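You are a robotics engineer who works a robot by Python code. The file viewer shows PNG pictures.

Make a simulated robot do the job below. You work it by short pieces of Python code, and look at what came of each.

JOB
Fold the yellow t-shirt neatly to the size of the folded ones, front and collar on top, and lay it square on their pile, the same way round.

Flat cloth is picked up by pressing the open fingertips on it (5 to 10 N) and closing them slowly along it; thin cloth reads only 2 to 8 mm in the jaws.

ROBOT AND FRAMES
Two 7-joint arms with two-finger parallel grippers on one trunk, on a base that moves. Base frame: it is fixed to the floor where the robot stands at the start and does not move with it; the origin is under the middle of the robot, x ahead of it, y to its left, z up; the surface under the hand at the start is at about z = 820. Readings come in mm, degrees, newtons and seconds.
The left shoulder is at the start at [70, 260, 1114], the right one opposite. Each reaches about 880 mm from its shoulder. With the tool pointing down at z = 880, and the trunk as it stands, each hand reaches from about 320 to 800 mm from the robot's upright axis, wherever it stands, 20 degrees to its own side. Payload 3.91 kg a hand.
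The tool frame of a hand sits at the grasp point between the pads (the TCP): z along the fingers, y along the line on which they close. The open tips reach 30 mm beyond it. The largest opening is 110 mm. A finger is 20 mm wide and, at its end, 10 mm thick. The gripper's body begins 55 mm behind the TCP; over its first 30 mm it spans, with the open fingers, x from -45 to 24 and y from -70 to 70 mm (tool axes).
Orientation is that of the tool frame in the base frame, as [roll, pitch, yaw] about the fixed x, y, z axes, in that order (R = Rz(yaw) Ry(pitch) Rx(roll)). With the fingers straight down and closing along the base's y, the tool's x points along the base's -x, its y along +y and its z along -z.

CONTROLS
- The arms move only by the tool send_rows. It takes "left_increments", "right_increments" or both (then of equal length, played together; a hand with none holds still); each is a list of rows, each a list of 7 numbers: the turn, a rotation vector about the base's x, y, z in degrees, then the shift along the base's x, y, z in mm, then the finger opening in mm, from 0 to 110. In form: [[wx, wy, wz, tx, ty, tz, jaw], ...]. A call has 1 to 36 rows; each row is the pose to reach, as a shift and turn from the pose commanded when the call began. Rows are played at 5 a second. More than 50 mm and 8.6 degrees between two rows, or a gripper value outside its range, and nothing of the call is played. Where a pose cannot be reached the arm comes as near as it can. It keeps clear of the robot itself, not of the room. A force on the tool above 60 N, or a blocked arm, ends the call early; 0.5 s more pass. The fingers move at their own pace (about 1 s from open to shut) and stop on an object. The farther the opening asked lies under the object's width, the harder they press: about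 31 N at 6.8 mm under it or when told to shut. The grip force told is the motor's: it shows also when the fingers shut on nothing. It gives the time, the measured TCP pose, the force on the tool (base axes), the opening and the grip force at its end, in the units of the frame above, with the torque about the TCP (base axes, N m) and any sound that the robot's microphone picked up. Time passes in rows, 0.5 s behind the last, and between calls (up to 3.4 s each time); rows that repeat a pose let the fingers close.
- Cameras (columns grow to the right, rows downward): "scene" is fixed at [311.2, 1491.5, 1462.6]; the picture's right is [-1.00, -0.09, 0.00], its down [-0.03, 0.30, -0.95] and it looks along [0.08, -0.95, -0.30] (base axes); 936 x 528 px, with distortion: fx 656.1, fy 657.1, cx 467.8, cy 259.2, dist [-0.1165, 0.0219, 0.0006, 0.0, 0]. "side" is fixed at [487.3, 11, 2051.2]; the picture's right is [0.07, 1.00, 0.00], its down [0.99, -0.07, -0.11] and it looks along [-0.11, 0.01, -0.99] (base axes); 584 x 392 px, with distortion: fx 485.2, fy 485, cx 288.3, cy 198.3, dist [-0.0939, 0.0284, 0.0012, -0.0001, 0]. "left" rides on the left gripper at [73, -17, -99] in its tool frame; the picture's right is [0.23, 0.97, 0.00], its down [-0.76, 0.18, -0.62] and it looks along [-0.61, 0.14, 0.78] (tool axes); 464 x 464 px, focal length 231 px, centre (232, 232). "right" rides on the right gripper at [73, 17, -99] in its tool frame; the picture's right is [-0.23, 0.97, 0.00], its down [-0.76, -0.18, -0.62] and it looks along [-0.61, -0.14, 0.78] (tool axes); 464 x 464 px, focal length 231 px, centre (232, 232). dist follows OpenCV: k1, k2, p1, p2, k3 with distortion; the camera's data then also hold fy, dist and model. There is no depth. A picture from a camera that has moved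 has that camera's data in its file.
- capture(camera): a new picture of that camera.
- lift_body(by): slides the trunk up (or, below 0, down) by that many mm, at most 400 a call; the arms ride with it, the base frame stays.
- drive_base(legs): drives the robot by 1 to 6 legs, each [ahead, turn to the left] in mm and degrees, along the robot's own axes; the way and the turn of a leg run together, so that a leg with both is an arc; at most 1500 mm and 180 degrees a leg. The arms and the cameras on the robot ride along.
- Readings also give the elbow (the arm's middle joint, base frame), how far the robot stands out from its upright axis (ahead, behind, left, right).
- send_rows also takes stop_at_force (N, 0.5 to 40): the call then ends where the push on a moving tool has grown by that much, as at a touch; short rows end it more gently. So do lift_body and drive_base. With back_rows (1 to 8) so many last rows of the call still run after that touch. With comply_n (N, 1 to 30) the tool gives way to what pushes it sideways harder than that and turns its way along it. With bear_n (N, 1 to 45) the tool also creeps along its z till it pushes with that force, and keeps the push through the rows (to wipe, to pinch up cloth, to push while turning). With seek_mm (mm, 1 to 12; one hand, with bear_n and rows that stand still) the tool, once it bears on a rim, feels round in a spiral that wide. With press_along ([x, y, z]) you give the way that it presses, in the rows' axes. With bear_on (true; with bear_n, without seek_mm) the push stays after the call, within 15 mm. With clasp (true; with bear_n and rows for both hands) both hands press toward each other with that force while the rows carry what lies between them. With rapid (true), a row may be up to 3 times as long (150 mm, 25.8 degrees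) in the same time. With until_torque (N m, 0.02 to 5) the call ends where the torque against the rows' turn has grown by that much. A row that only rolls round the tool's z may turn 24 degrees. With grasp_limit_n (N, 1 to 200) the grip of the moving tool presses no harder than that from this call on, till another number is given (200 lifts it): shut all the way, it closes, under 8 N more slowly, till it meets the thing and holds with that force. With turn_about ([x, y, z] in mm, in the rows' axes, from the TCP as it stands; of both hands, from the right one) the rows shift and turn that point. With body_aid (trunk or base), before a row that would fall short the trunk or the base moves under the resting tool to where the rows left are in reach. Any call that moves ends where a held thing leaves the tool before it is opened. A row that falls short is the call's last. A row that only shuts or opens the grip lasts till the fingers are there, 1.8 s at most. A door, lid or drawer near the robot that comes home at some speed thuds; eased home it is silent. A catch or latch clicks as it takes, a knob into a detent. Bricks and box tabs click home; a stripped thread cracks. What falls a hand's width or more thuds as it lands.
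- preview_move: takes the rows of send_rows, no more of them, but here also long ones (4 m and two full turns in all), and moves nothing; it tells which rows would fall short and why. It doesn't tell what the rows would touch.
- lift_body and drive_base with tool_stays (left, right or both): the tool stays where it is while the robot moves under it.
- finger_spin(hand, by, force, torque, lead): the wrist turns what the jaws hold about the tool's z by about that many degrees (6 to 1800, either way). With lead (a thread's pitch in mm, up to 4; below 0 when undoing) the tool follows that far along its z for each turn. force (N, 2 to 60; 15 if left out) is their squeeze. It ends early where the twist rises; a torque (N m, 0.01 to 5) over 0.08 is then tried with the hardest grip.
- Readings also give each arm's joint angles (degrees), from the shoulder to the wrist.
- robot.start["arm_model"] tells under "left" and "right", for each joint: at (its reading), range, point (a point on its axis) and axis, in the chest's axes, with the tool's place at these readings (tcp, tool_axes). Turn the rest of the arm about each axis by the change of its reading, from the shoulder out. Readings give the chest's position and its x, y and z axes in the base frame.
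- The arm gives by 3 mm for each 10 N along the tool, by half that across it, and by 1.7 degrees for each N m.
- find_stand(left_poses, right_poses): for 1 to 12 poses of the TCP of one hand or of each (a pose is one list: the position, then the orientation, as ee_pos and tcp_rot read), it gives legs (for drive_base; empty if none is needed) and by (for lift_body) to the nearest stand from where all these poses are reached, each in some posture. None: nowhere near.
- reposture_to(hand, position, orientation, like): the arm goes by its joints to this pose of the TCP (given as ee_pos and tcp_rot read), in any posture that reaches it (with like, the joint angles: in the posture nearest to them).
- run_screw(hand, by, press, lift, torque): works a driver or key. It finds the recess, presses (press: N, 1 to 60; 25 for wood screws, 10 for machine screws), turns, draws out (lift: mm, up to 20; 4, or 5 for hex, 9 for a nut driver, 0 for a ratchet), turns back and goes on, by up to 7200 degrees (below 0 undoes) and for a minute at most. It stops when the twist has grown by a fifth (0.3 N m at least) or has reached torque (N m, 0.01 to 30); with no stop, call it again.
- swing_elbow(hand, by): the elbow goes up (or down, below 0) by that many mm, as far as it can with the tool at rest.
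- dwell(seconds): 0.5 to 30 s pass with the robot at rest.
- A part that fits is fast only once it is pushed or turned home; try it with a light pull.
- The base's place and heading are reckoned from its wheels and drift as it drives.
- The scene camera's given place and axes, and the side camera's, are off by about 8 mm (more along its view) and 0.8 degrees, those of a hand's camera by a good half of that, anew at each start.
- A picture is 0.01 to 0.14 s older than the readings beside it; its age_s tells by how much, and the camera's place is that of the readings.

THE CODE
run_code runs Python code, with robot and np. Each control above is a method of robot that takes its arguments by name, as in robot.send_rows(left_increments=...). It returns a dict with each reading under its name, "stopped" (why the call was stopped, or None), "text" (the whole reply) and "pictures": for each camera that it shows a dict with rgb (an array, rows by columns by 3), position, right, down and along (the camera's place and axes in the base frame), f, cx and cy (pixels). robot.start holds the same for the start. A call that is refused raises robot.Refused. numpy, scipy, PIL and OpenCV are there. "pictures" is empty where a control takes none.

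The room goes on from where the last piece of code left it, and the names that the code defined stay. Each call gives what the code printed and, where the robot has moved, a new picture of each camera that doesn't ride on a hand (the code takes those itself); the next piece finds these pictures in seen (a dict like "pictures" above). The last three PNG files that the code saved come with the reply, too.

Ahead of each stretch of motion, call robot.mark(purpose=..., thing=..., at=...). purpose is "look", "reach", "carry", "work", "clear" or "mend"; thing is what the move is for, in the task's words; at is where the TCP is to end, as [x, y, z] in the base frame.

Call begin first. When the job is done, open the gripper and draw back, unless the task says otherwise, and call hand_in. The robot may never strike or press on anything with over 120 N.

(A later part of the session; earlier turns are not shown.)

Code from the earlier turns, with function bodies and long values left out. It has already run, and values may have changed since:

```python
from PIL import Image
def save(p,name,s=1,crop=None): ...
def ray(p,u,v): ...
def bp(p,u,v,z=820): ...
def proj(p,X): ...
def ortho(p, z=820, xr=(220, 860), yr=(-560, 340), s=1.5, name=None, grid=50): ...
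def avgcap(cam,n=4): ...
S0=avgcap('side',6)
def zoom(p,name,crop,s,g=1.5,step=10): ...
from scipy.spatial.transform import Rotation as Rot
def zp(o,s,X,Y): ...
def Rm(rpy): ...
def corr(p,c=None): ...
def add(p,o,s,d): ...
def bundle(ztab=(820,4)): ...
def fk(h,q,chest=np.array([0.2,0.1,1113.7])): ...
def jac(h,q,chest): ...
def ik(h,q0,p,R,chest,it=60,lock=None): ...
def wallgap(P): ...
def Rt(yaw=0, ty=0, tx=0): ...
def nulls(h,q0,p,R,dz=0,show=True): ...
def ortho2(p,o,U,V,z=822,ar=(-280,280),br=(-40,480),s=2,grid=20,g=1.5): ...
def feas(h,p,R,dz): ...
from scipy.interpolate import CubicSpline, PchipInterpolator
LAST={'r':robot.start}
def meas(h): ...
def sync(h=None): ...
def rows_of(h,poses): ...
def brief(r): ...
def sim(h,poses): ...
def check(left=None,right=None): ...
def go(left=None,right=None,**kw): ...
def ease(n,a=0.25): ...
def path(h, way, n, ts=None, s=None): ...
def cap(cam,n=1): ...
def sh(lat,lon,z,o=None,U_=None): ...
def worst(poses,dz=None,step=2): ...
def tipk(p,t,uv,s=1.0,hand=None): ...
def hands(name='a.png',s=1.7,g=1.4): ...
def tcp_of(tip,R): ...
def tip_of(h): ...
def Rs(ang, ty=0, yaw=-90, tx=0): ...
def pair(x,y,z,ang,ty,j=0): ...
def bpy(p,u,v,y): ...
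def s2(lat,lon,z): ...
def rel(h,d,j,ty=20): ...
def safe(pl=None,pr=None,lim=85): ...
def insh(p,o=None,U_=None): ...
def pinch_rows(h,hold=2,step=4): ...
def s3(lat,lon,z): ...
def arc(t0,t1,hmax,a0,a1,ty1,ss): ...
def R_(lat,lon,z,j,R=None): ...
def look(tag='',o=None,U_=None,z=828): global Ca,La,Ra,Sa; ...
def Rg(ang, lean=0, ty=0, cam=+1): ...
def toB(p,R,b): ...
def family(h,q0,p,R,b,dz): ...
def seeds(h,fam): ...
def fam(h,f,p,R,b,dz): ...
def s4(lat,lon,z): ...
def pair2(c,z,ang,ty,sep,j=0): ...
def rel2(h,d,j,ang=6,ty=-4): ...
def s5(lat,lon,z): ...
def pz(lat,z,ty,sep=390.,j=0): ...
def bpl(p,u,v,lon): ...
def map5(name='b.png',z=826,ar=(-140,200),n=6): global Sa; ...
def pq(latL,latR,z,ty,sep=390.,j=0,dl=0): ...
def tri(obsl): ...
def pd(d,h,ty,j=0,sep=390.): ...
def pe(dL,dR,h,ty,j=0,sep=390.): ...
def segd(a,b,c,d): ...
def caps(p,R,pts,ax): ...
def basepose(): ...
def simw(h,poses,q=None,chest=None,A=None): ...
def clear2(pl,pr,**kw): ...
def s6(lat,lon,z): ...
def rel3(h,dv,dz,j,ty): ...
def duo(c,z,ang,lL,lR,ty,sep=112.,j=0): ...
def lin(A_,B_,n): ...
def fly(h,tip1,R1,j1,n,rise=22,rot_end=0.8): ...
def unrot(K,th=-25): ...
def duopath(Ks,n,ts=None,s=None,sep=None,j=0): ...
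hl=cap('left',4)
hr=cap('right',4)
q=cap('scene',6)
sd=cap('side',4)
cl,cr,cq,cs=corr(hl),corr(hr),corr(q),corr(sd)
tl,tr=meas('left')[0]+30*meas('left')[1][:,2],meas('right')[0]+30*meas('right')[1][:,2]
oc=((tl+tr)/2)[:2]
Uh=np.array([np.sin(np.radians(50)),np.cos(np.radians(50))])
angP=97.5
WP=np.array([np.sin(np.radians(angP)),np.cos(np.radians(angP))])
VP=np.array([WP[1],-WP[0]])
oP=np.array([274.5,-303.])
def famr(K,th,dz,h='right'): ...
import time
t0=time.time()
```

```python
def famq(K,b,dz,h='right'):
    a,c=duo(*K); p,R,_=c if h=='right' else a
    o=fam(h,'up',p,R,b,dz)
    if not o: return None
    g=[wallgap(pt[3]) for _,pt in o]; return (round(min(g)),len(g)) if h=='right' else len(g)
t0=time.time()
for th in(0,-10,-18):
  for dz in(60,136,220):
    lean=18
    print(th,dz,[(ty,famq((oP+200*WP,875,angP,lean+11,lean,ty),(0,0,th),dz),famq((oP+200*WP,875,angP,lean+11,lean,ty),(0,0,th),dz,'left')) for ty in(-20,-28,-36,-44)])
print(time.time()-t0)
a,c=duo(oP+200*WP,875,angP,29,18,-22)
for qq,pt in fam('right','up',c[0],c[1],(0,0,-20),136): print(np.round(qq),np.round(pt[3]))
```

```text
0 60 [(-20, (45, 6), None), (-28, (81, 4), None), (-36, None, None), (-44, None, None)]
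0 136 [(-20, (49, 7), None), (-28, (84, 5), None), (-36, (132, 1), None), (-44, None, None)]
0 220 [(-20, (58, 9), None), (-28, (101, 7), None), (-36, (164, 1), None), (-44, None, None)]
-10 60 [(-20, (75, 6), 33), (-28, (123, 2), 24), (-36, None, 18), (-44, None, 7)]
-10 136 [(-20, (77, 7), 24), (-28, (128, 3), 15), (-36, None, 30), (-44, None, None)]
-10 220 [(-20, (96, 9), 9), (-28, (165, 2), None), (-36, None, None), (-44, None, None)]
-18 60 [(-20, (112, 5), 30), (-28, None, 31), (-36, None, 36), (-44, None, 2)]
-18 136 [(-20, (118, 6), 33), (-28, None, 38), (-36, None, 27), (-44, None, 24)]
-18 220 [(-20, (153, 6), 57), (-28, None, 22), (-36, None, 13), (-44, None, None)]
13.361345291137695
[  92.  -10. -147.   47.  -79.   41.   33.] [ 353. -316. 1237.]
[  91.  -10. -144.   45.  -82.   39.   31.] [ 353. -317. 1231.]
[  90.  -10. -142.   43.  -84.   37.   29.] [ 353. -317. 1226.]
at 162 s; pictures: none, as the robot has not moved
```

```python
t0=time.time()
for b in((0,0,-10),(0,0,-14),(-70,7,-12)):
  for dz in(136,):
    for nm,(w,z) in dict(hi=(-20,1055),mid=(95,1010),low=(170,935),end=(200,875)).items():
      for lean in(16,22,28):
        print(b,dz,nm,lean,[(ty,famq((oP+w*WP,z,angP,lean+11,lean,ty),b,dz),famq((oP+w*WP,z,angP,lean+11,lean,ty),b,dz,'left')) for ty in((-20,-30,-40,-50) if nm!='end' else(-22,-26,-30,-34))])
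print(time.time()-t0)
```

```text
(0, 0, -10) 136 hi 16 [(-20, (-48, 12), 29), (-30, (-33, 10), 32), (-40, (-9, 8), 34), (-50, (22, 6), 35)]
(0, 0, -10) 136 hi 22 [(-20, (-15, 11), 30), (-30, (-1, 9), 33), (-40, (20, 8), 34), (-50, (51, 5), 35)]
(0, 0, -10) 136 hi 28 [(-20, (21, 11), 32), (-30, (34, 9), 35), (-40, (52, 7), 35), (-50, (81, 5), 36)]
(0, 0, -10) 136 mid 16 [(-20, (-3, 8), 31), (-30, (31, 6), 32), (-40, (79, 3), 33), (-50, None, 36)]
(0, 0, -10) 136 mid 22 [(-20, (29, 8), 31), (-30, (61, 5), 32), (-40, (105, 2), 34), (-50, None, 35)]
(0, 0, -10) 136 mid 28 [(-20, (62, 7), 33), (-30, (91, 4), 34), (-40, (132, 1), 34), (-50, None, 36)]
(0, 0, -10) 136 low 16 [(-20, (41, 8), 32), (-30, (93, 4), 26), (-40, None, 19), (-50, None, 4)]
(0, 0, -10) 136 low 22 [(-20, (70, 6), 33), (-30, (119, 3), 34), (-40, None, 27), (-50, None, 28)]
(0, 0, -10) 136 low 28 [(-20, (100, 5), 35), (-30, (145, 1), 36), (-40, None, 35), (-50, None, 33)]
(0, 0, -10) 136 end 16 [(-22, (80, 7), 18), (-26, (106, 5), 13), (-30, (137, 2), 8), (-34, None, None)]
(0, 0, -10) 136 end 22 [(-22, (107, 5), 28), (-26, (131, 3), 23), (-30, None, 19), (-34, None, 16)]
(0, 0, -10) 136 end 28 [(-22, (135, 4), 53), (-26, (157, 2), 32), (-30, None, 27), (-34, None, 24)]
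(0, 0, -14) 136 hi 16 [(-20, (-41, 12), 30), (-30, (-25, 10), 33), (-40, (1, 8), 33), (-50, (37, 6), 34)]
(0, 0, -14) 136 hi 22 [(-20, (-7, 11), 32), (-30, (7, 10), 33), (-40, (31, 8), 35), (-50, (66, 5), 35)]
(0, 0, -14) 136 hi 28 [(-20, (29, 11), 33), (-30, (40, 9), 34), (-40, (62, 7), 35), (-50, (95, 5), 35)]
(0, 0, -14) 136 mid 16 [(-20, (7, 9), 30), (-30, (44, 6), 31), (-40, (97, 2), 32), (-50, None, 34)]
(0, 0, -14) 136 mid 22 [(-20, (37, 8), 32), (-30, (73, 5), 32), (-40, (123, 1), 33), (-50, None, 35)]
(0, 0, -14) 136 mid 28 [(-20, (70, 7), 32), (-30, (103, 4), 33), (-40, (148, 1), 34), (-50, None, 35)]
(0, 0, -14) 136 low 16 [(-20, (54, 8), 30), (-30, (113, 3), 31), (-40, None, 1), (-50, None, 27)]
(0, 0, -14) 136 low 22 [(-20, (82, 6), 32), (-30, (137, 1), 33), (-40, None, 35), (-50, None, 33)]
(0, 0, -14) 136 low 28 [(-20, (112, 5), 34), (-30, None, 35), (-40, None, 35), (-50, None, 5)]
(0, 0, -14) 136 end 16 [(-22, (100, 6), 30), (-26, (131, 3), 24), (-30, None, 20), (-34, None, 17)]
(0, 0, -14) 136 end 22 [(-22, (126, 4), 40), (-26, (154, 1), 35), (-30, None, 28), (-34, None, 25)]
(0, 0, -14) 136 end 28 [(-22, (153, 3), 39), (-26, None, 43), (-30, None, 40), (-34, None, 34)]
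(-70, 7, -12) 136 hi 16 [(-20, (-19, 10), 32), (-30, (10, 8), 32), (-40, (50, 5), 34), (-50, None, 35)]
(-70, 7, -12) 136 hi 22 [(-20, (13, 9), 32), (-30, (40, 7), 33), (-40, (78, 4), 34), (-50, None, 36)]
(-70, 7, -12) 136 hi 28 [(-20, (46, 8), 33), (-30, (71, 6), 34), (-40, (107, 3), 35), (-50, None, 36)]
(-70, 7, -12) 136 mid 16 [(-20, (48, 7), 30), (-30, (103, 2), 31), (-40, None, 4), (-50, None, 6)]
(-70, 7, -12) 136 mid 22 [(-20, (77, 6), 31), (-30, (128, 1), 32), (-40, None, 35), (-50, None, 11)]
(-70, 7, -12) 136 mid 28 [(-20, (106, 4), 33), (-30, None, 34), (-40, None, 35), (-50, None, 39)]
(-70, 7, -12) 136 low 16 [(-20, (121, 4), 20), (-30, None, 10), (-40, None, None), (-50, None, None)]
(-70, 7, -12) 136 low 22 [(-20, (145, 2), 29), (-30, None, 20), (-40, None, None), (-50, None, None)]
(-70, 7, -12) 136 low 28 [(-20, (169, 1), 44), (-30, None, 28), (-40, None, 24), (-50, None, None)]
(-70, 7, -12) 136 end 16 [(-22, None, None), (-26, None, None), (-30, None, None), (-34, None, None)]
(-70, 7, -12) 136 end 22 [(-22, None, 8), (-26, None, None), (-30, None, None), (-34, None, None)]
(-70, 7, -12) 136 end 28 [(-22, None, 18), (-26, None, 16), (-30, None, None), (-34, None, None)]
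33.67990803718567
at 162 s; pictures: none, as the robot has not moved
```

```python
t0=time.time()
for b in((0,0,-20),(0,0,-26),(-45,7,-17)):
  for dz in(60,136,220,300):
    for nm,(w,z) in dict(hi=(-12,1055),end=(200,875)).items():
      for lean in(20,27):
        print(b,dz,nm,lean,[(ty,famq((oP+w*WP,z,angP,lean+11,lean,ty),b,dz),famq((oP+w*WP,z,angP,lean+11,lean,ty),b,dz,'left')) for ty in((-25,-35,-45) if nm!='end' else(-10,-16,-22))])
print(time.time()-t0)
```

```text
(0, 0, -20) 60 hi 20 [(-25, (15, 11), 33), (-35, (50, 8), 34), (-45, (98, 4), 36)]
(0, 0, -20) 60 hi 27 [(-25, (51, 10), 34), (-35, (84, 8), 35), (-45, (128, 4), 36)]
(0, 0, -20) 60 end 20 [(-10, (73, 9), 30), (-16, (106, 6), 30), (-22, (148, 2), 30)]
(0, 0, -20) 60 end 27 [(-10, (108, 7), 32), (-16, (138, 4), 32), (-22, None, 32)]
(0, 0, -20) 136 hi 20 [(-25, (1, 11), 32), (-35, (29, 9), 33), (-45, (67, 6), 33)]
(0, 0, -20) 136 hi 27 [(-25, (39, 11), 33), (-35, (64, 8), 33), (-45, (101, 5), 34)]
(0, 0, -20) 136 end 20 [(-10, (75, 9), 33), (-16, (110, 7), 33), (-22, (158, 2), 33)]
(0, 0, -20) 136 end 27 [(-10, (110, 7), 35), (-16, (143, 5), 35), (-22, None, 35)]
(0, 0, -20) 220 hi 20 [(-25, (0, 10), 30), (-35, (23, 9), 31), (-45, (58, 6), 32)]
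(0, 0, -20) 220 hi 27 [(-25, (40, 10), 32), (-35, (61, 8), 33), (-45, (93, 5), 33)]
(0, 0, -20) 220 end 20 [(-10, (93, 11), 51), (-16, (142, 8), 54), (-22, None, 59)]
(0, 0, -20) 220 end 27 [(-10, (128, 8), 52), (-16, (176, 4), 55), (-22, None, 58)]
(0, 0, -20) 300 hi 20 [(-25, (5, 9), 30), (-35, (28, 8), 31), (-45, (64, 5), 32)]
(0, 0, -20) 300 hi 27 [(-25, (45, 8), 32), (-35, (66, 7), 33), (-45, (98, 4), 33)]
(0, 0, -20) 300 end 20 [(-10, (101, 90), 54), (-16, None, 29), (-22, None, 19)]
(0, 0, -20) 300 end 27 [(-10, (191, 6), 54), (-16, None, 58), (-22, None, 26)]
(0, 0, -26) 60 hi 20 [(-25, (34, 11), 32), (-35, (76, 8), 33), (-45, (132, 3), 35)]
(0, 0, -26) 60 hi 27 [(-25, (69, 11), 33), (-35, (108, 8), 34), (-45, (159, 3), 35)]
(0, 0, -26) 60 end 20 [(-10, (100, 8), 29), (-16, (142, 4), 30), (-22, None, 30)]
(0, 0, -26) 60 end 27 [(-10, (133, 6), 31), (-16, (171, 2), 32), (-22, None, 32)]
(0, 0, -26) 136 hi 20 [(-25, (16, 12), 31), (-35, (50, 9), 32), (-45, (97, 5), 33)]
(0, 0, -26) 136 hi 27 [(-25, (54, 11), 32), (-35, (85, 8), 33), (-45, (129, 5), 34)]
(0, 0, -26) 136 end 20 [(-10, (105, 9), 31), (-16, (155, 4), 32), (-22, None, 32)]
(0, 0, -26) 136 end 27 [(-10, (138, 6), 34), (-16, (184, 1), 34), (-22, None, 34)]
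(0, 0, -26) 220 hi 20 [(-25, (11, 11), 30), (-35, (41, 9), 31), (-45, (83, 5), 32)]
(0, 0, -26) 220 hi 27 [(-25, (50, 10), 31), (-35, (77, 8), 33), (-45, (115, 4), 33)]
(0, 0, -26) 220 end 20 [(-10, (138, 10), 39), (-16, None, 38), (-22, None, 38)]
(0, 0, -26) 220 end 27 [(-10, (174, 7), 42), (-16, None, 41), (-22, None, 41)]
(0, 0, -26) 300 hi 20 [(-25, (14, 10), 29), (-35, (44, 8), 30), (-45, (87, 4), 32)]
(0, 0, -26) 300 hi 27 [(-25, (53, 8), 32), (-35, (80, 6), 33), (-45, (119, 3), 33)]
(0, 0, -26) 300 end 20 [(-10, None, 57), (-16, None, 60), (-22, None, 35)]
(0, 0, -26) 300 end 27 [(-10, None, 56), (-16, None, 59), (-22, None, 65)]
(-45, 7, -17) 60 hi 20 [(-25, (37, 8), 33), (-35, (80, 5), 34), (-45, None, 35)]
(-45, 7, -17) 60 hi 27 [(-25, (72, 8), 34), (-35, (111, 4), 35), (-45, None, 36)]
(-45, 7, -17) 60 end 20 [(-10, (104, 7), 33), (-16, (148, 3), 33), (-22, None, 37)]
(-45, 7, -17) 60 end 27 [(-10, (137, 5), 35), (-16, (175, 1), 35), (-22, None, 36)]
(-45, 7, -17) 136 hi 20 [(-25, (19, 9), 32), (-35, (53, 7), 33), (-45, (101, 3), 34)]
(-45, 7, -17) 136 hi 27 [(-25, (56, 8), 32), (-35, (88, 6), 34), (-45, (132, 2), 35)]
(-45, 7, -17) 136 end 20 [(-10, (109, 8), 53), (-16, (161, 4), 58), (-22, None, 27)]
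(-45, 7, -17) 136 end 27 [(-10, (143, 6), 54), (-16, None, 57), (-22, None, 38)]
(-45, 7, -17) 220 hi 20 [(-25, (13, 9), 31), (-35, (44, 7), 31), (-45, (87, 4), 32)]
(-45, 7, -17) 220 hi 27 [(-25, (52, 8), 32), (-35, (80, 6), 33), (-45, (119, 3), 34)]
(-45, 7, -17) 220 end 20 [(-10, (145, 11), 55), (-16, None, 21), (-22, None, 14)]
(-45, 7, -17) 220 end 27 [(-10, (180, 8), 55), (-16, None, 30), (-22, None, 23)]
(-45, 7, -17) 300 hi 20 [(-25, (16, 9), 31), (-35, (46, 7), 31), (-45, (91, 4), 32)]
(-45, 7, -17) 300 hi 27 [(-25, (55, 7), 32), (-35, (83, 5), 33), (-45, (123, 2), 34)]
(-45, 7, -17) 300 end 20 [(-10, None, 10), (-16, None, None), (-22, None, None)]
(-45, 7, -17) 300 end 27 [(-10, None, 17), (-16, None, None), (-22, None, None)]
26.126035451889038
at 162 s; pictures: none, as the robot has not moved
```

```python
S0c=corr(dict(S0,cam='side'))
for uv in((188.5,95),(182.5,155)):
    P=bp(S0c,*uv,z=0); print('foot',np.round(P),round(wallgap(P)))
for uv in((181,90),(173.5,155)):
    print('top',[(z,round(wallgap(bp(S0c,*uv,z=z)))) for z in(60,80,100,120)])
zoom(hl,'a.png',(100,190,220,300),8,1.6)
zoom(q,'b.png',(350,215,420,275),12,1.6)
zoom(sd,'c.png',(40,340,130,392),10,1.6)
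```

```text
foot [-240. -364.    0.] 20
foot [  27. -401.    0.] 21
top [(60, -1), (80, 4), (100, 9), (120, 14)]
top [(60, -3), (80, 2), (100, 7), (120, 12)]
at 162 s; pictures: a.png, b.png, c.png
```

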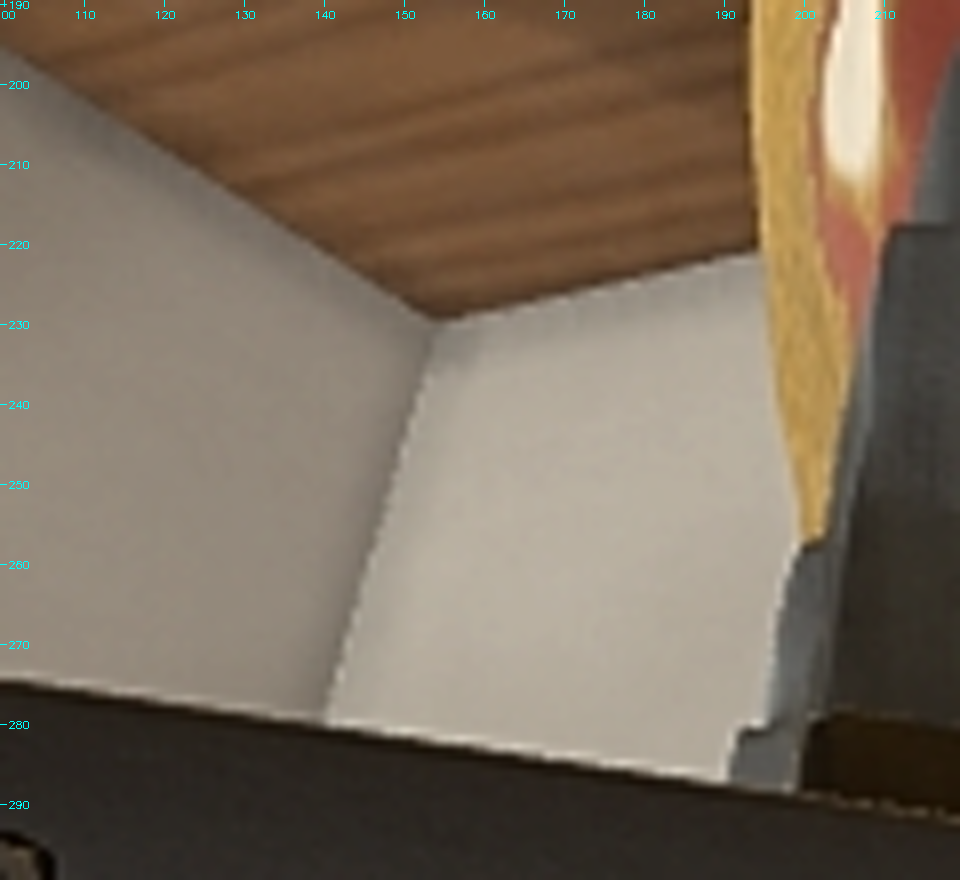

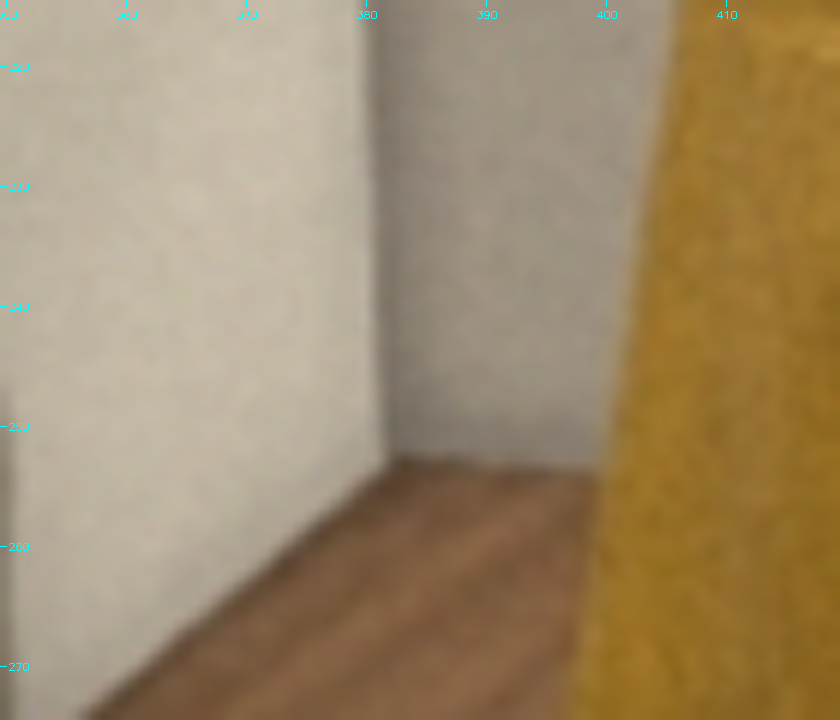

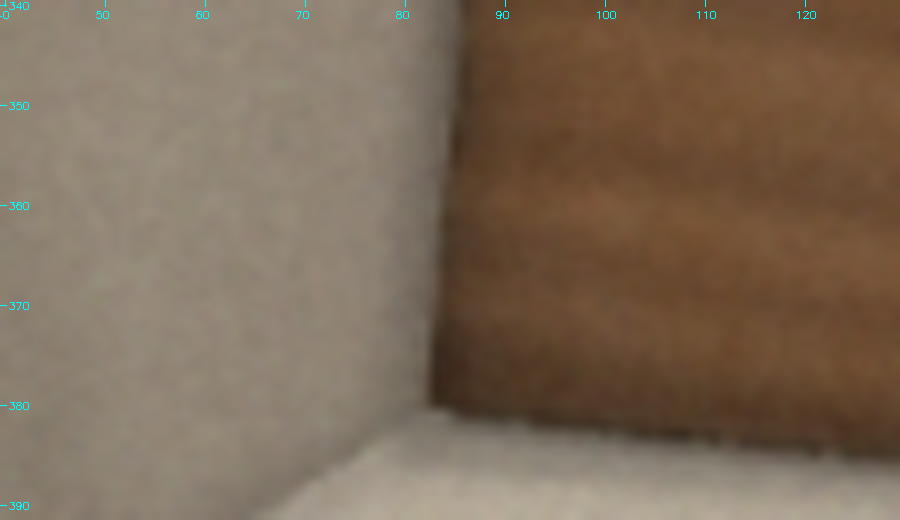

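```python
def duo2(c,z,ang,lL,lR,tyL,tyR,sep=111.,j=0):
    a,_=duo(c,z,ang,lL,lR,tyL,sep,j); _,b=duo(c,z,ang,lL,lR,tyR,sep,j); return a,b
def PW(w,v=0): return oP+w*WP+v*VP
def kp(Ks,n,ts=None,s=None):
    # K=(xy,z,ang,leanL,leanR,tyL,tyR,sep,jaw)
    X=np.array([[*K[0],*K[1:]] for K in Ks],float)
    if ts is None:
        d=np.r_[0,np.cumsum(np.linalg.norm(np.diff(X[:,:3],axis=0),axis=1)+1.5*np.abs(np.diff(X[:,3]))+1e-3)]; ts=d/d[-1]
    f=PchipInterpolator(ts,X); s=ease(n) if s is None else s
    o=[duo2(x[:2],*x[2:]) for x in f(np.clip(s,0,1))]
    return [a for a,b in o],[b for a,b in o]
def gaps(pr_,b,dz,step=2):
    out=[]
    for p,R,j in pr_[::step]+[pr_[-1]]:
        o=fam('right','up',p,R,b,dz); out.append((round(min(wallgap(pt[3]) for _,pt in o)),len(o)) if o else None)
    return out
for th in(-22,-24):
    Rz=Rot.from_euler('z',th,degrees=True).as_matrix(); ch0,A0=basepose(); chest=Rz@ch0; A=Rz@A0
    c3=(Rz@np.r_[oc,0])[:2]
    K3=(c3,1095.6,50-th,22.5,12,0,0,111,0)
    KH=(PW(-10),1080,angP,38,27,-45,-45,110,0)
    Km=(PW(110,-25),1098,92,34,23,-26,-26,110,0)
    l1,r1=kp([K3,Km,KH],14)
    lay=[KH,(PW(0),1050,angP,38,27,-45,-44,110,0),(PW(95),1015,angP,36,25,-38,-31,110,0),(PW(170),945,angP,33,22,-33,-22,110,0),(PW(200),877,angP,31,20,-30,-16,110,0)]
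    l2,r2=kp(lay,14)
    print(th); qL,qR=clear2(l1,r1,chest=chest,A=A); print(gaps(r1,(0,0,th),136))
    qL,qR=clear2(l2,r2,ql=qL,qr=qR,chest=chest,A=A); print(gaps(r2,(0,0,th),136))
    un=lambda ps:[(Rz.T@p,Rz.T@R,j) for p,R,j in ps]
    print(robot.preview_move(left_increments=rows_of('left',un(l1+l2)),right_increments=rows_of('right',un(r1+r2)))['text'])
```

```text
-22
arm-arm (-7, 8, 'j6', 'j5') wall (35, 13, 'elbow') ik 0 0 
 qL [ 87.  15. -87. 114. -39.  15. 136.] qR [ 123.   -5. -137.  106.  -84.   55.   49.]
[(144, 16), (144, 13), (144, 9), (146, 6), (150, 4), (139, 4), (122, 5), (118, 5)]
arm-arm (2, 0, 'j6', 'fore') wall (34, 0, 'elbow') ik 0 0 
 qL [  83.    3. -111.   60.  -39.   38.   93.] qR [  97.  -10. -147.   59.  -69.   35.   47.]
[(117, 5), (116, 5), (123, 4), (126, 4), (129, 4), (127, 5), (124, 6), (123, 6)]
every row is in reach
-24
arm-arm (-10, 8, 'j6', 'j5') wall (43, 13, 'elbow') ik 0 0 
 qL [ 87.  18. -87. 116. -39.  14. 137.] qR [ 123.   -8. -138.  104.  -84.   56.   46.]
[(134, 16), (140, 13), (148, 9), (154, 6), (159, 4), (148, 4), (133, 4), (129, 4)]
arm-arm (-1, 0, 'j6', 'fore') wall (42, 1, 'elbow') ik 0 0 
 qL [  83.    7. -110.   64.  -39.   36.   94.] qR [  95.  -14. -147.   54.  -71.   36.   43.]
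[(127, 5), (126, 4), (132, 4), (135, 3), (140, 3), (140, 4), (138, 5), (137, 6)]
every row is in reach
at 162 s; pictures: scene, side
```

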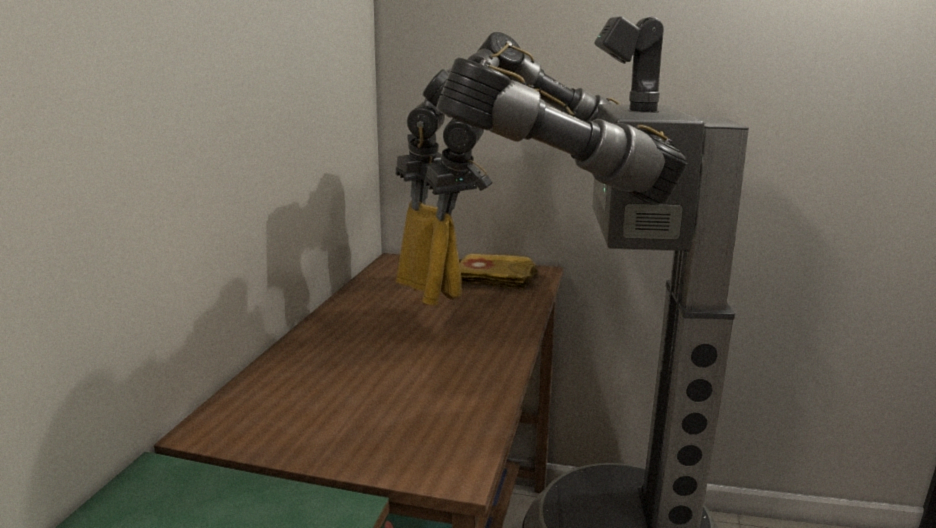

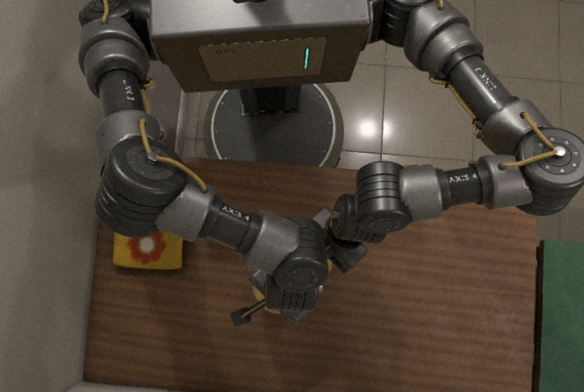

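```python
Rz=Rot.from_euler('z',-23,degrees=True).as_matrix()
robot.mark(purpose='carry',thing='yellow t-shirt',at=[float(x) for x in Rz@meas('right')[0]])
r=robot.drive_base(legs=[[0,-23]]); LAST['r']=r; sync(); brief(r)
print(r['robot x, y, heading'],r['chest position'],r['chest axes'])
hl,hr=hands('b.png')
q=cap('scene',4); zoom(q,'c.png',(380,130,610,330),4.5,1.6)
```

```text
t 164.1 stopped: None
  left [476.0, -112.4, 1123.1] [-179.6, 22.8, 107.5] F [-0.3, 0.6, -0.7] open 6.0 g 11.3 q [114.  25. -98. 121. -65.   3. 140.] elb [517.0, 209.0, 1392.0]
  right [509.9, -225.2, 1125.2] [179.6, -12.0, -72.6] F [0.3, 0.1, -0.4] open 6.5 g 11.0 q [ 124.  -10. -121.   78.  -71.   32.   43.] elb [291.0, -302.0, 1440.1]
  gap 156 chest [0.4, 0.6, 1249.8] out [610.0, 280.0, 460.0, 330.0]
[-1.0, -0.4, -22.4] [0.4, 0.6, 1249.8] [[0.9227, -0.3854, -0.0001], [0.3854, 0.9227, -0.0006], [0.0003, 0.0005, 1.0]]
at 166 s; pictures: scene, side, b.png, c.png
```

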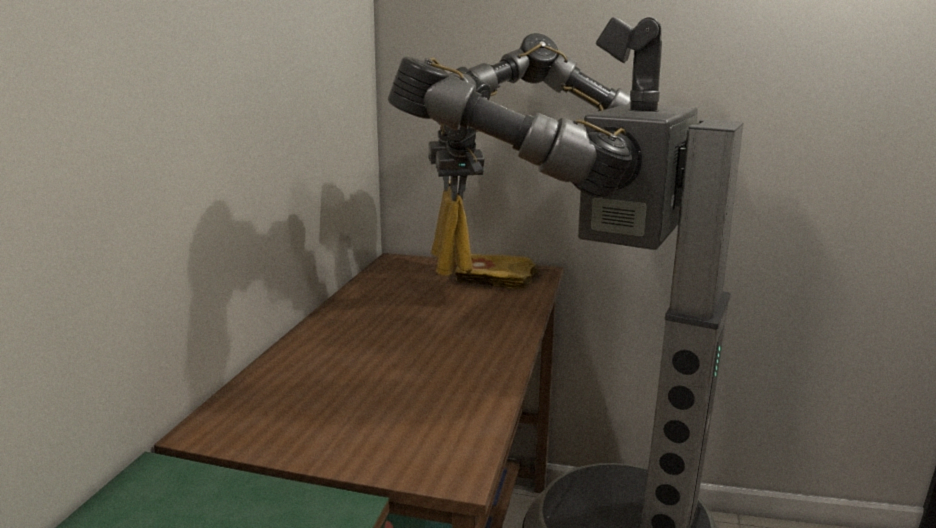

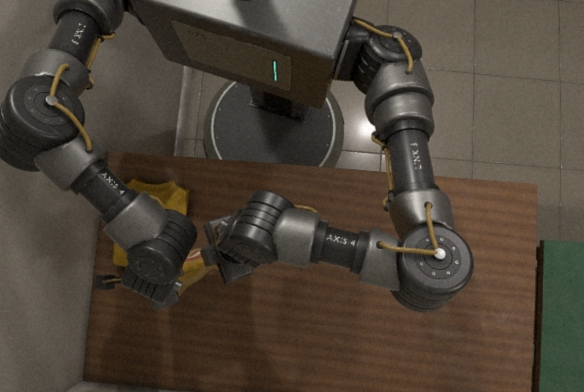

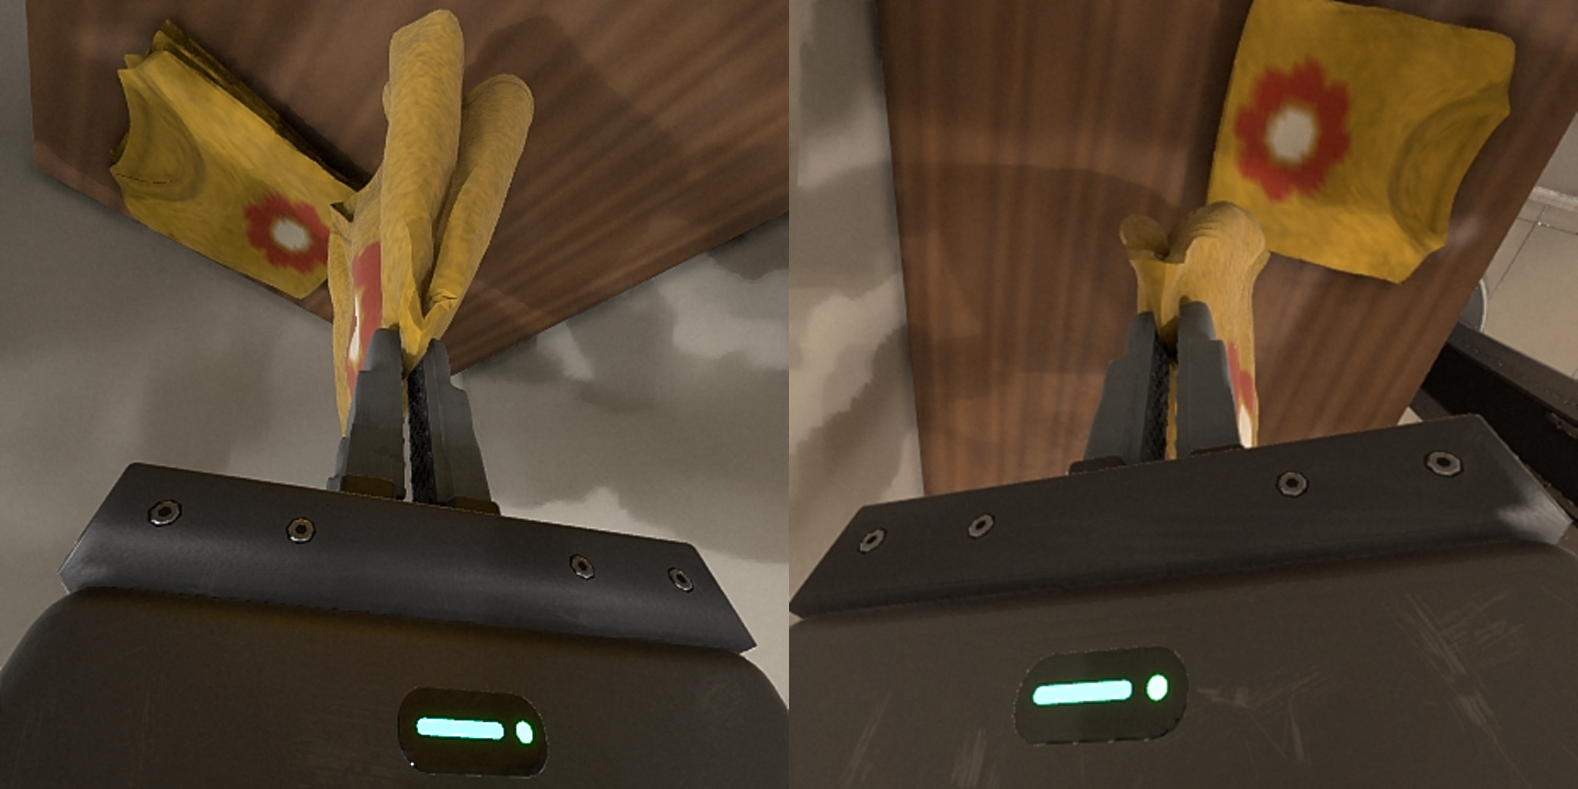

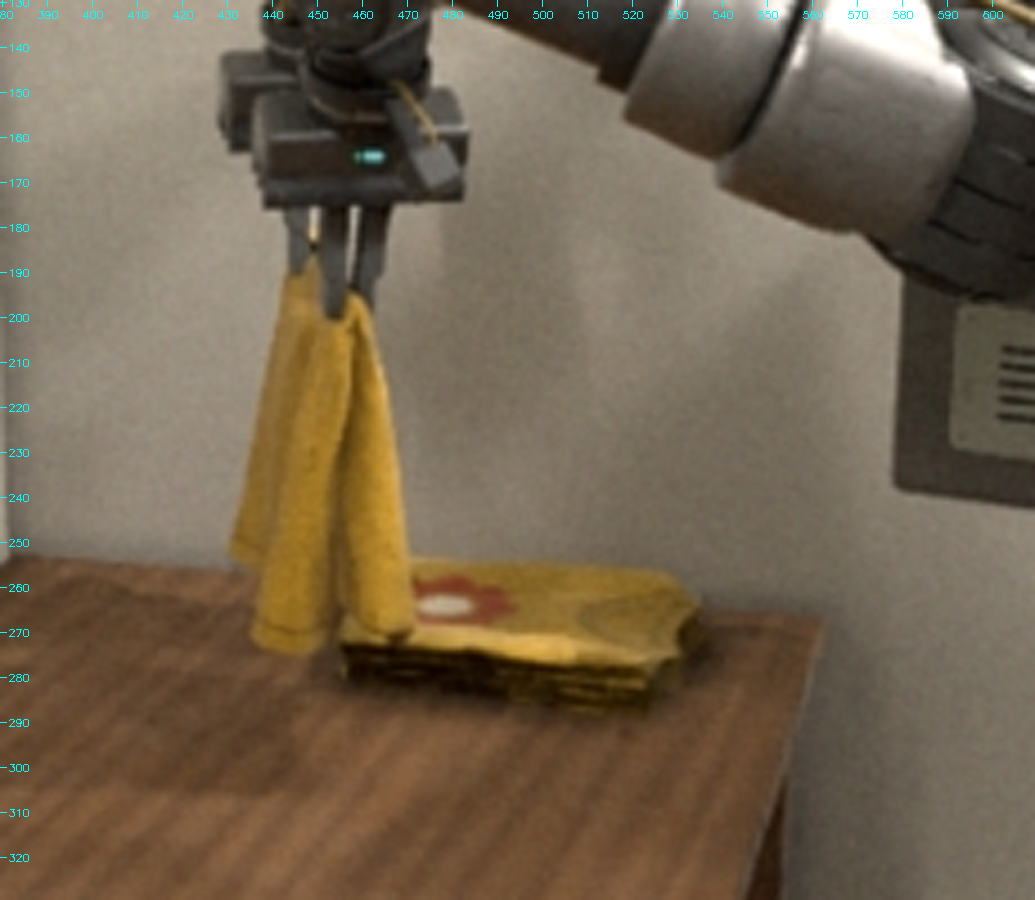

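```python
hl=cap('left',4); hr=cap('right',4); cl,cr=corr(hl),corr(hr)
def whitec(p,box):
    im=p['rgb'][box[1]:box[3],box[0]:box[2]].astype(float); b=im[...,2]; m=b>(b.max()+np.median(b))/2
    ys,xs=np.nonzero(m); return xs.mean()+box[0],ys.mean()+box[1]
fl_l=whitec(hl,(152,120,190,155)); fl_r=whitec(hr,(270,50,325,105)); print(fl_l,fl_r)
x,e=tri([(cl,fl_l),(cr,fl_r)]); print(np.round(x,1),e,insh(x,oP,WP))
x,e=tri([(S0c,whitec(S0,(130,228,162,260))),(cr,fl_r)]); print('side+right',np.round(x,1),e)
x,e=tri([(S0c,whitec(S0,(130,228,162,260))),(cl,fl_l)]); print('side+left',np.round(x,1),e)
a=ortho2(cr,oP,WP,VP,z=856,ar=(-130,130),br=(-40,260),s=2.6); b=ortho2(cl,oP,WP,VP,z=856,ar=(-130,130),br=(-40,260),s=2.6); c=ortho2(S0c,oP,WP,VP,z=856,ar=(-130,130),br=(-40,260),s=2.6)
Image.fromarray(np.hstack([a,c])).save('a.png'); Image.fromarray(b).save('b.png')
```

```text
(np.float64(172.1145038167939), np.float64(138.56870229007635)) (np.float64(295.18890814558057), np.float64(78.87348353552859))
[ 437.7 -325.8  849.5] [0.2, 0.2] [  1.3 164.8 849.5]
side+right [ 438.2 -325.6  860.2] [1.6, 1.6]
side+left [ 437.2 -331.2  843.8] [1.0, 1.0]
at 166 s; pictures: a.png, b.png
```

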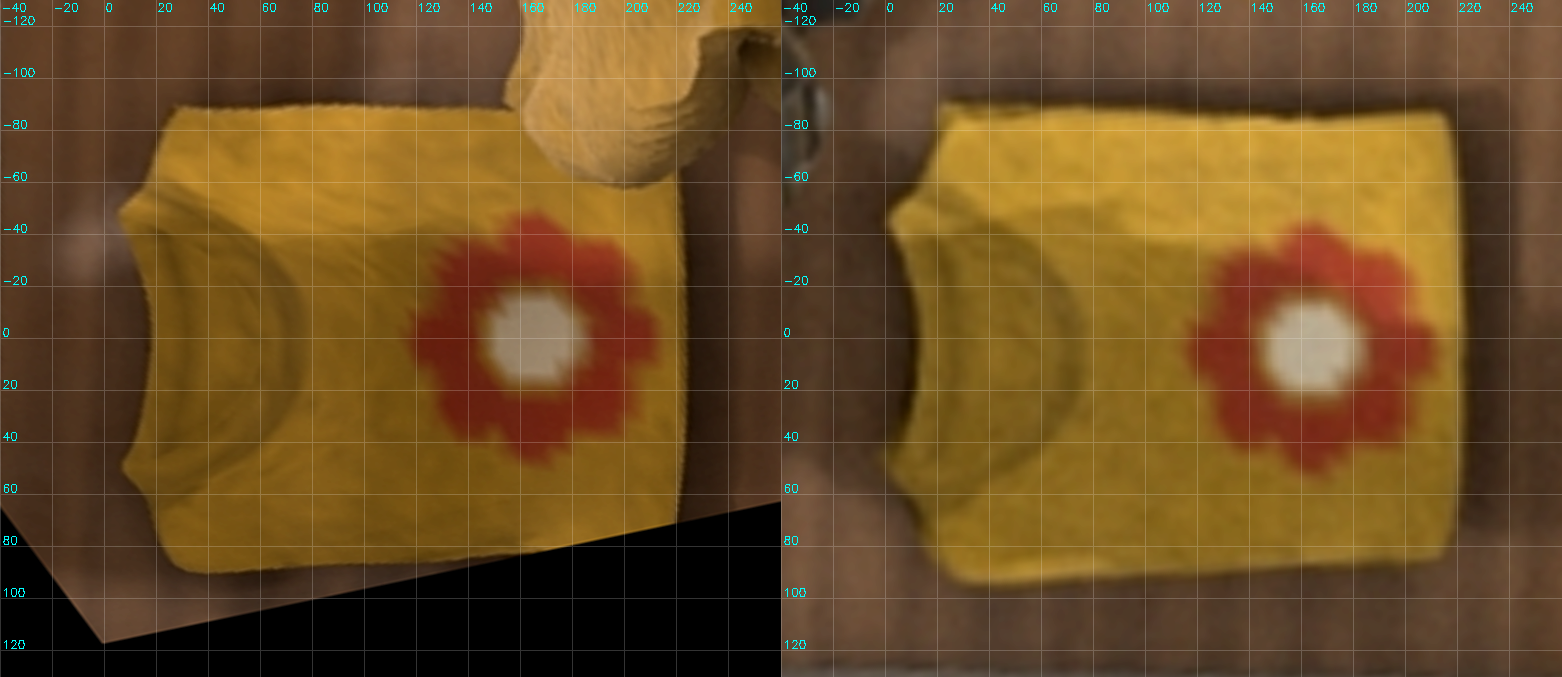

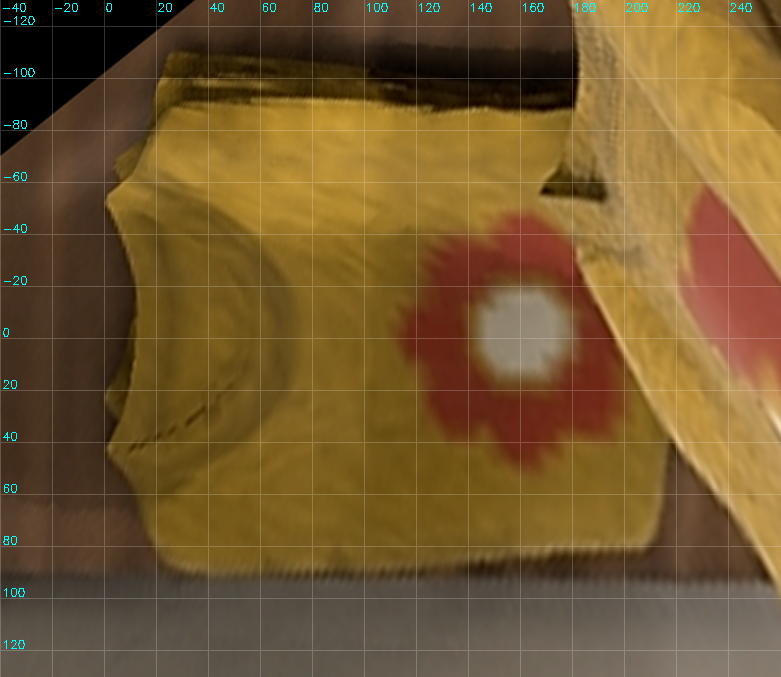

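```python
ch,A=basepose(); th=np.degrees(np.arctan2(A[1,0],A[0,0])); bb=(0,0,th); dz=ch[2]-1113.7; print(th,dz)
tl,tr=tip_of('left'),tip_of('right'); c3=((tl+tr)/2); d=tr-tl; a3=-np.degrees(np.arctan2(d[1],d[0])); print(c3,a3,np.linalg.norm(d))
K3=(c3[:2],c3[2],a3,22.8,12,0,0,np.linalg.norm(d),0)
KH=(PW(-10),1080,angP,38,26.5,-45,-45,110.5,0)
for Km in[(PW(110,-25),1098,92,34,23,-26,-26,110.5,0),(PW(110,-40),1098,90,34,20,-26,-26,110.5,0),(PW(110,-40),1098,90,33,20,-22,-28,110.5,0),(PW(110,-40),1098,90,33,20,-30,-24,110.5,0),(PW(110,-55),1098,87,31,18,-24,-24,110.5,0)]:
    pl,pr=kp([K3,Km,KH],16)
    clear2(pl,pr); print(gaps(pr,bb,dz))
```

```text
-22.66967048871322 136.0999999999999
[ 495.4306694  -177.38226574 1095.65053324] 73.31539590720806 112.39697302857144
arm-arm (-7, 9, 'j6', 'j5') wall (35, 15, 'elbow') ik 0 0 
 qL [ 87.  16. -87. 114. -39.  15. 137.] qR [ 123.   -6. -137.  105.  -84.   56.   48.]
[(141, 16), (143, 13), (145, 10), (147, 7), (151, 5), (150, 4), (137, 4), (123, 5), (119, 5)]
arm-arm (1, 11, 'j6', 'j5') wall (35, 15, 'elbow') ik 0 0 
 qL [ 88.  16. -87. 115. -38.  15. 137.] qR [ 123.   -6. -137.  105.  -84.   56.   48.]
[(142, 16), (144, 14), (147, 11), (150, 8), (152, 5), (148, 4), (134, 4), (123, 5), (119, 5)]
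arm-arm (-9, 9, 'j6', 'j5') wall (35, 15, 'elbow') ik 0 0 
 qL [ 88.  16. -87. 115. -39.  15. 137.] qR [ 123.   -6. -137.  105.  -84.   56.   48.]
[(143, 16), (150, 13), (158, 10), (163, 6), (165, 4), (157, 3), (139, 4), (123, 4), (119, 5)]
arm-arm (2, 15, 'j6', 'j5') wall (34, 15, 'elbow') ik 0 0 
 qL [ 88.  16. -87. 115. -39.  15. 137.] qR [ 123.   -6. -137.  105.  -84.   56.   48.]
[(140, 16), (139, 14), (138, 11), (138, 9), (140, 7), (138, 5), (130, 5), (122, 5), (119, 5)]
arm-arm (2, 12, 'j6', 'j5') wall (34, 15, 'elbow') ik 0 0 
 qL [ 88.  16. -87. 115. -38.  15. 137.] qR [ 123.   -6. -137.  105.  -84.   56.   48.]
[(141, 16), (142, 14), (144, 11), (145, 9), (145, 7), (141, 5), (131, 5), (122, 5), (119, 5)]
at 166 s; pictures: none, as the robot has not moved
```

```python
Km=(PW(110,-42),1098,90,33,20,-29,-25,110.5,0)
pl,pr=kp([K3,Km,KH],18)
clear2(pl,pr)
t=robot.preview_move(left_increments=rows_of('left',pl),right_increments=rows_of('right',pr))['text']; print(t)
if t.startswith('every'):
    robot.mark(purpose='carry',thing='yellow t-shirt',at=[float(x) for x in pr[-1][0]])
    r=go(pl,pr)
    hl,hr=hands('b.png')
    q=cap('scene',4); zoom(q,'c.png',(430,130,630,320),5,1.6)
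```

```text
arm-arm (2, 17, 'j6', 'j5') wall (35, 17, 'elbow') ik 0 0 
 qL [ 88.  16. -87. 115. -39.  15. 137.] qR [ 123.   -6. -137.  105.  -84.   56.   48.]
every row is in reach
t 170.3 stopped: None
  left [290.4, -231.5, 1097.2] [-128.1, 26.1, 111.5] F [-0.8, 0.3, -0.2] open 4.7 g 31.3 q [ 87.  16. -87. 115. -39.  14. 136.] elb [537.0, 140.0, 1234.0]
  right [277.9, -346.6, 1099.1] [132.0, -18.4, -78.2] F [0.2, 0.6, -0.3] open 6.5 g 10.5 q [ 126.   -9. -143.  107.  -74.   58.   50.] elb [283.0, -317.0, 1451.0]
  gap 140 chest [0.1, 0.0, 1250.4] out [540.0, 280.0, 390.0, 320.0]
   left joints allow a turn about the tool's z of : [170.0, -40.0]
   right joints allow a turn about the tool's z of : [120.0, -220.0]
at 171 s; pictures: scene, side, b.png, c.png
```

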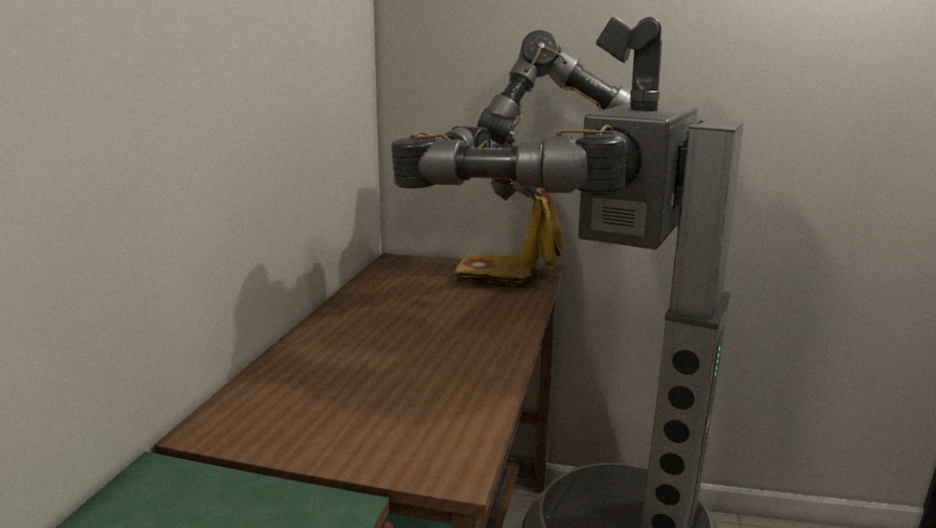

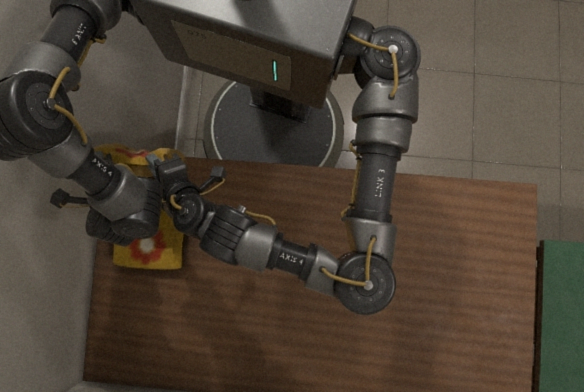

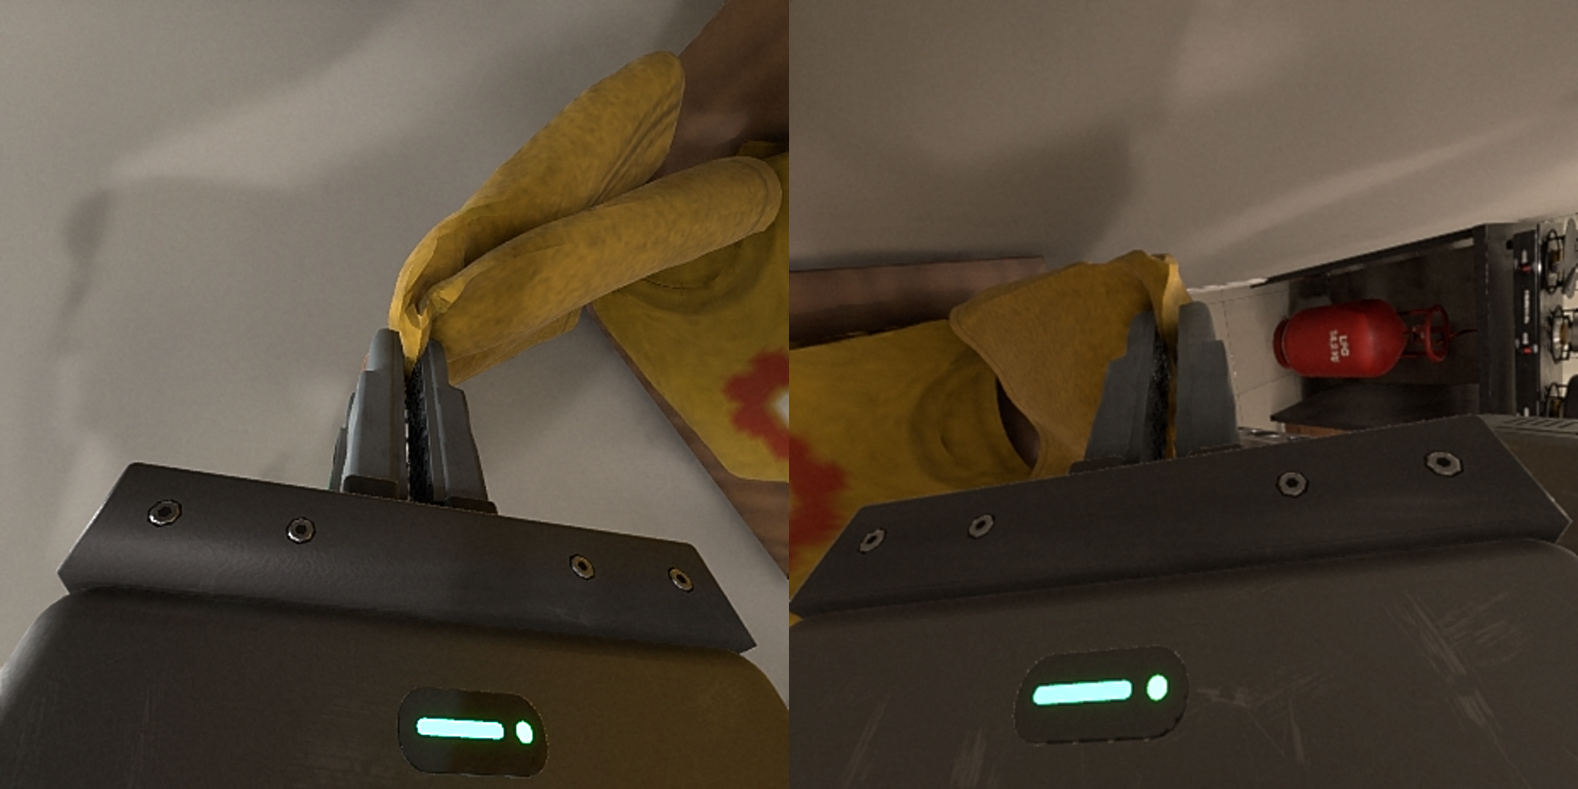

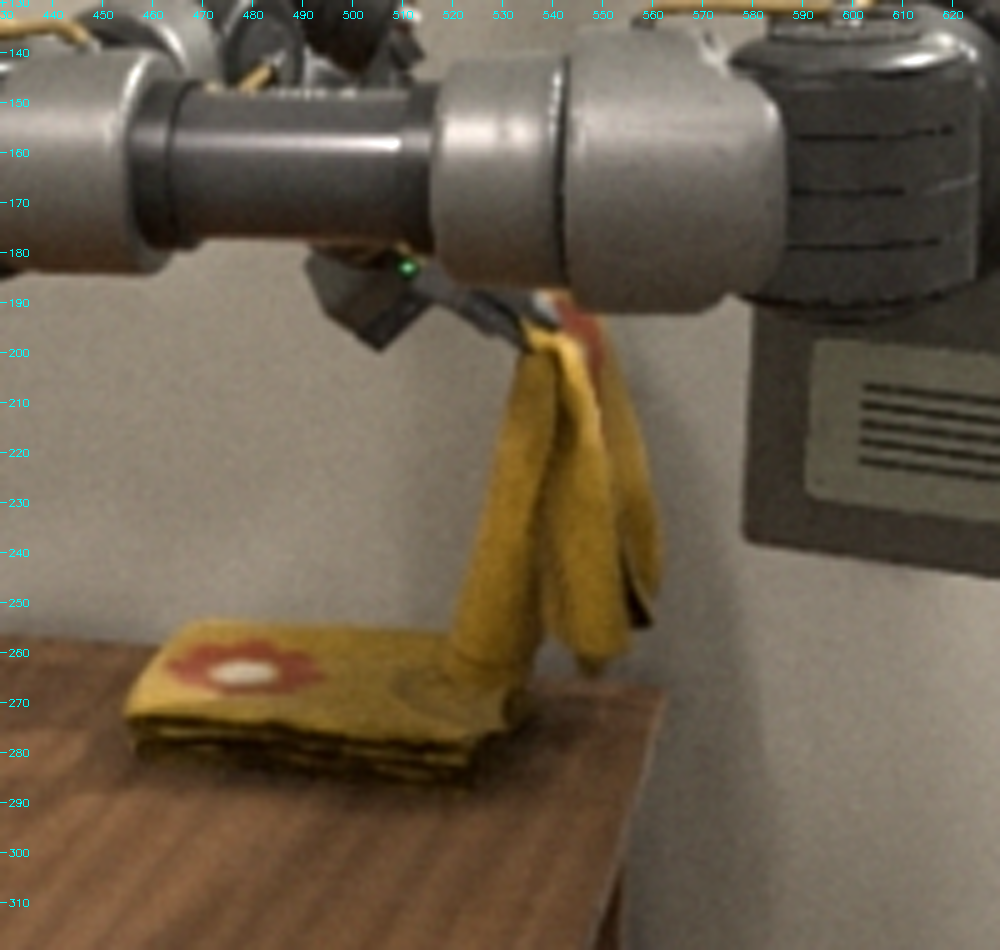

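```python
hl=cap('left',4); hr=cap('right',4); q=cap('scene',6); sd=cap('side',4); cl,cr,cq,cs=corr(hl),corr(hr),corr(q),corr(sd)
zoom(hl,'a.png',(215,20,464,240),4.4,1.9); zoom(hr,'b.png',(70,135,250,290),6,1.9); zoom(q,'c.png',(500,180,575,290),10,1.9)
print(insh(meas('left')[0]+30*meas('left')[1][:,2],oP,WP),insh(meas('right')[0]+30*meas('right')[1][:,2],oP,WP))
```

```text
[ -54.4  -10.3 1080.6] [  56.1   -9.9 1080.1]
at 171 s; pictures: a.png, b.png, c.png
```

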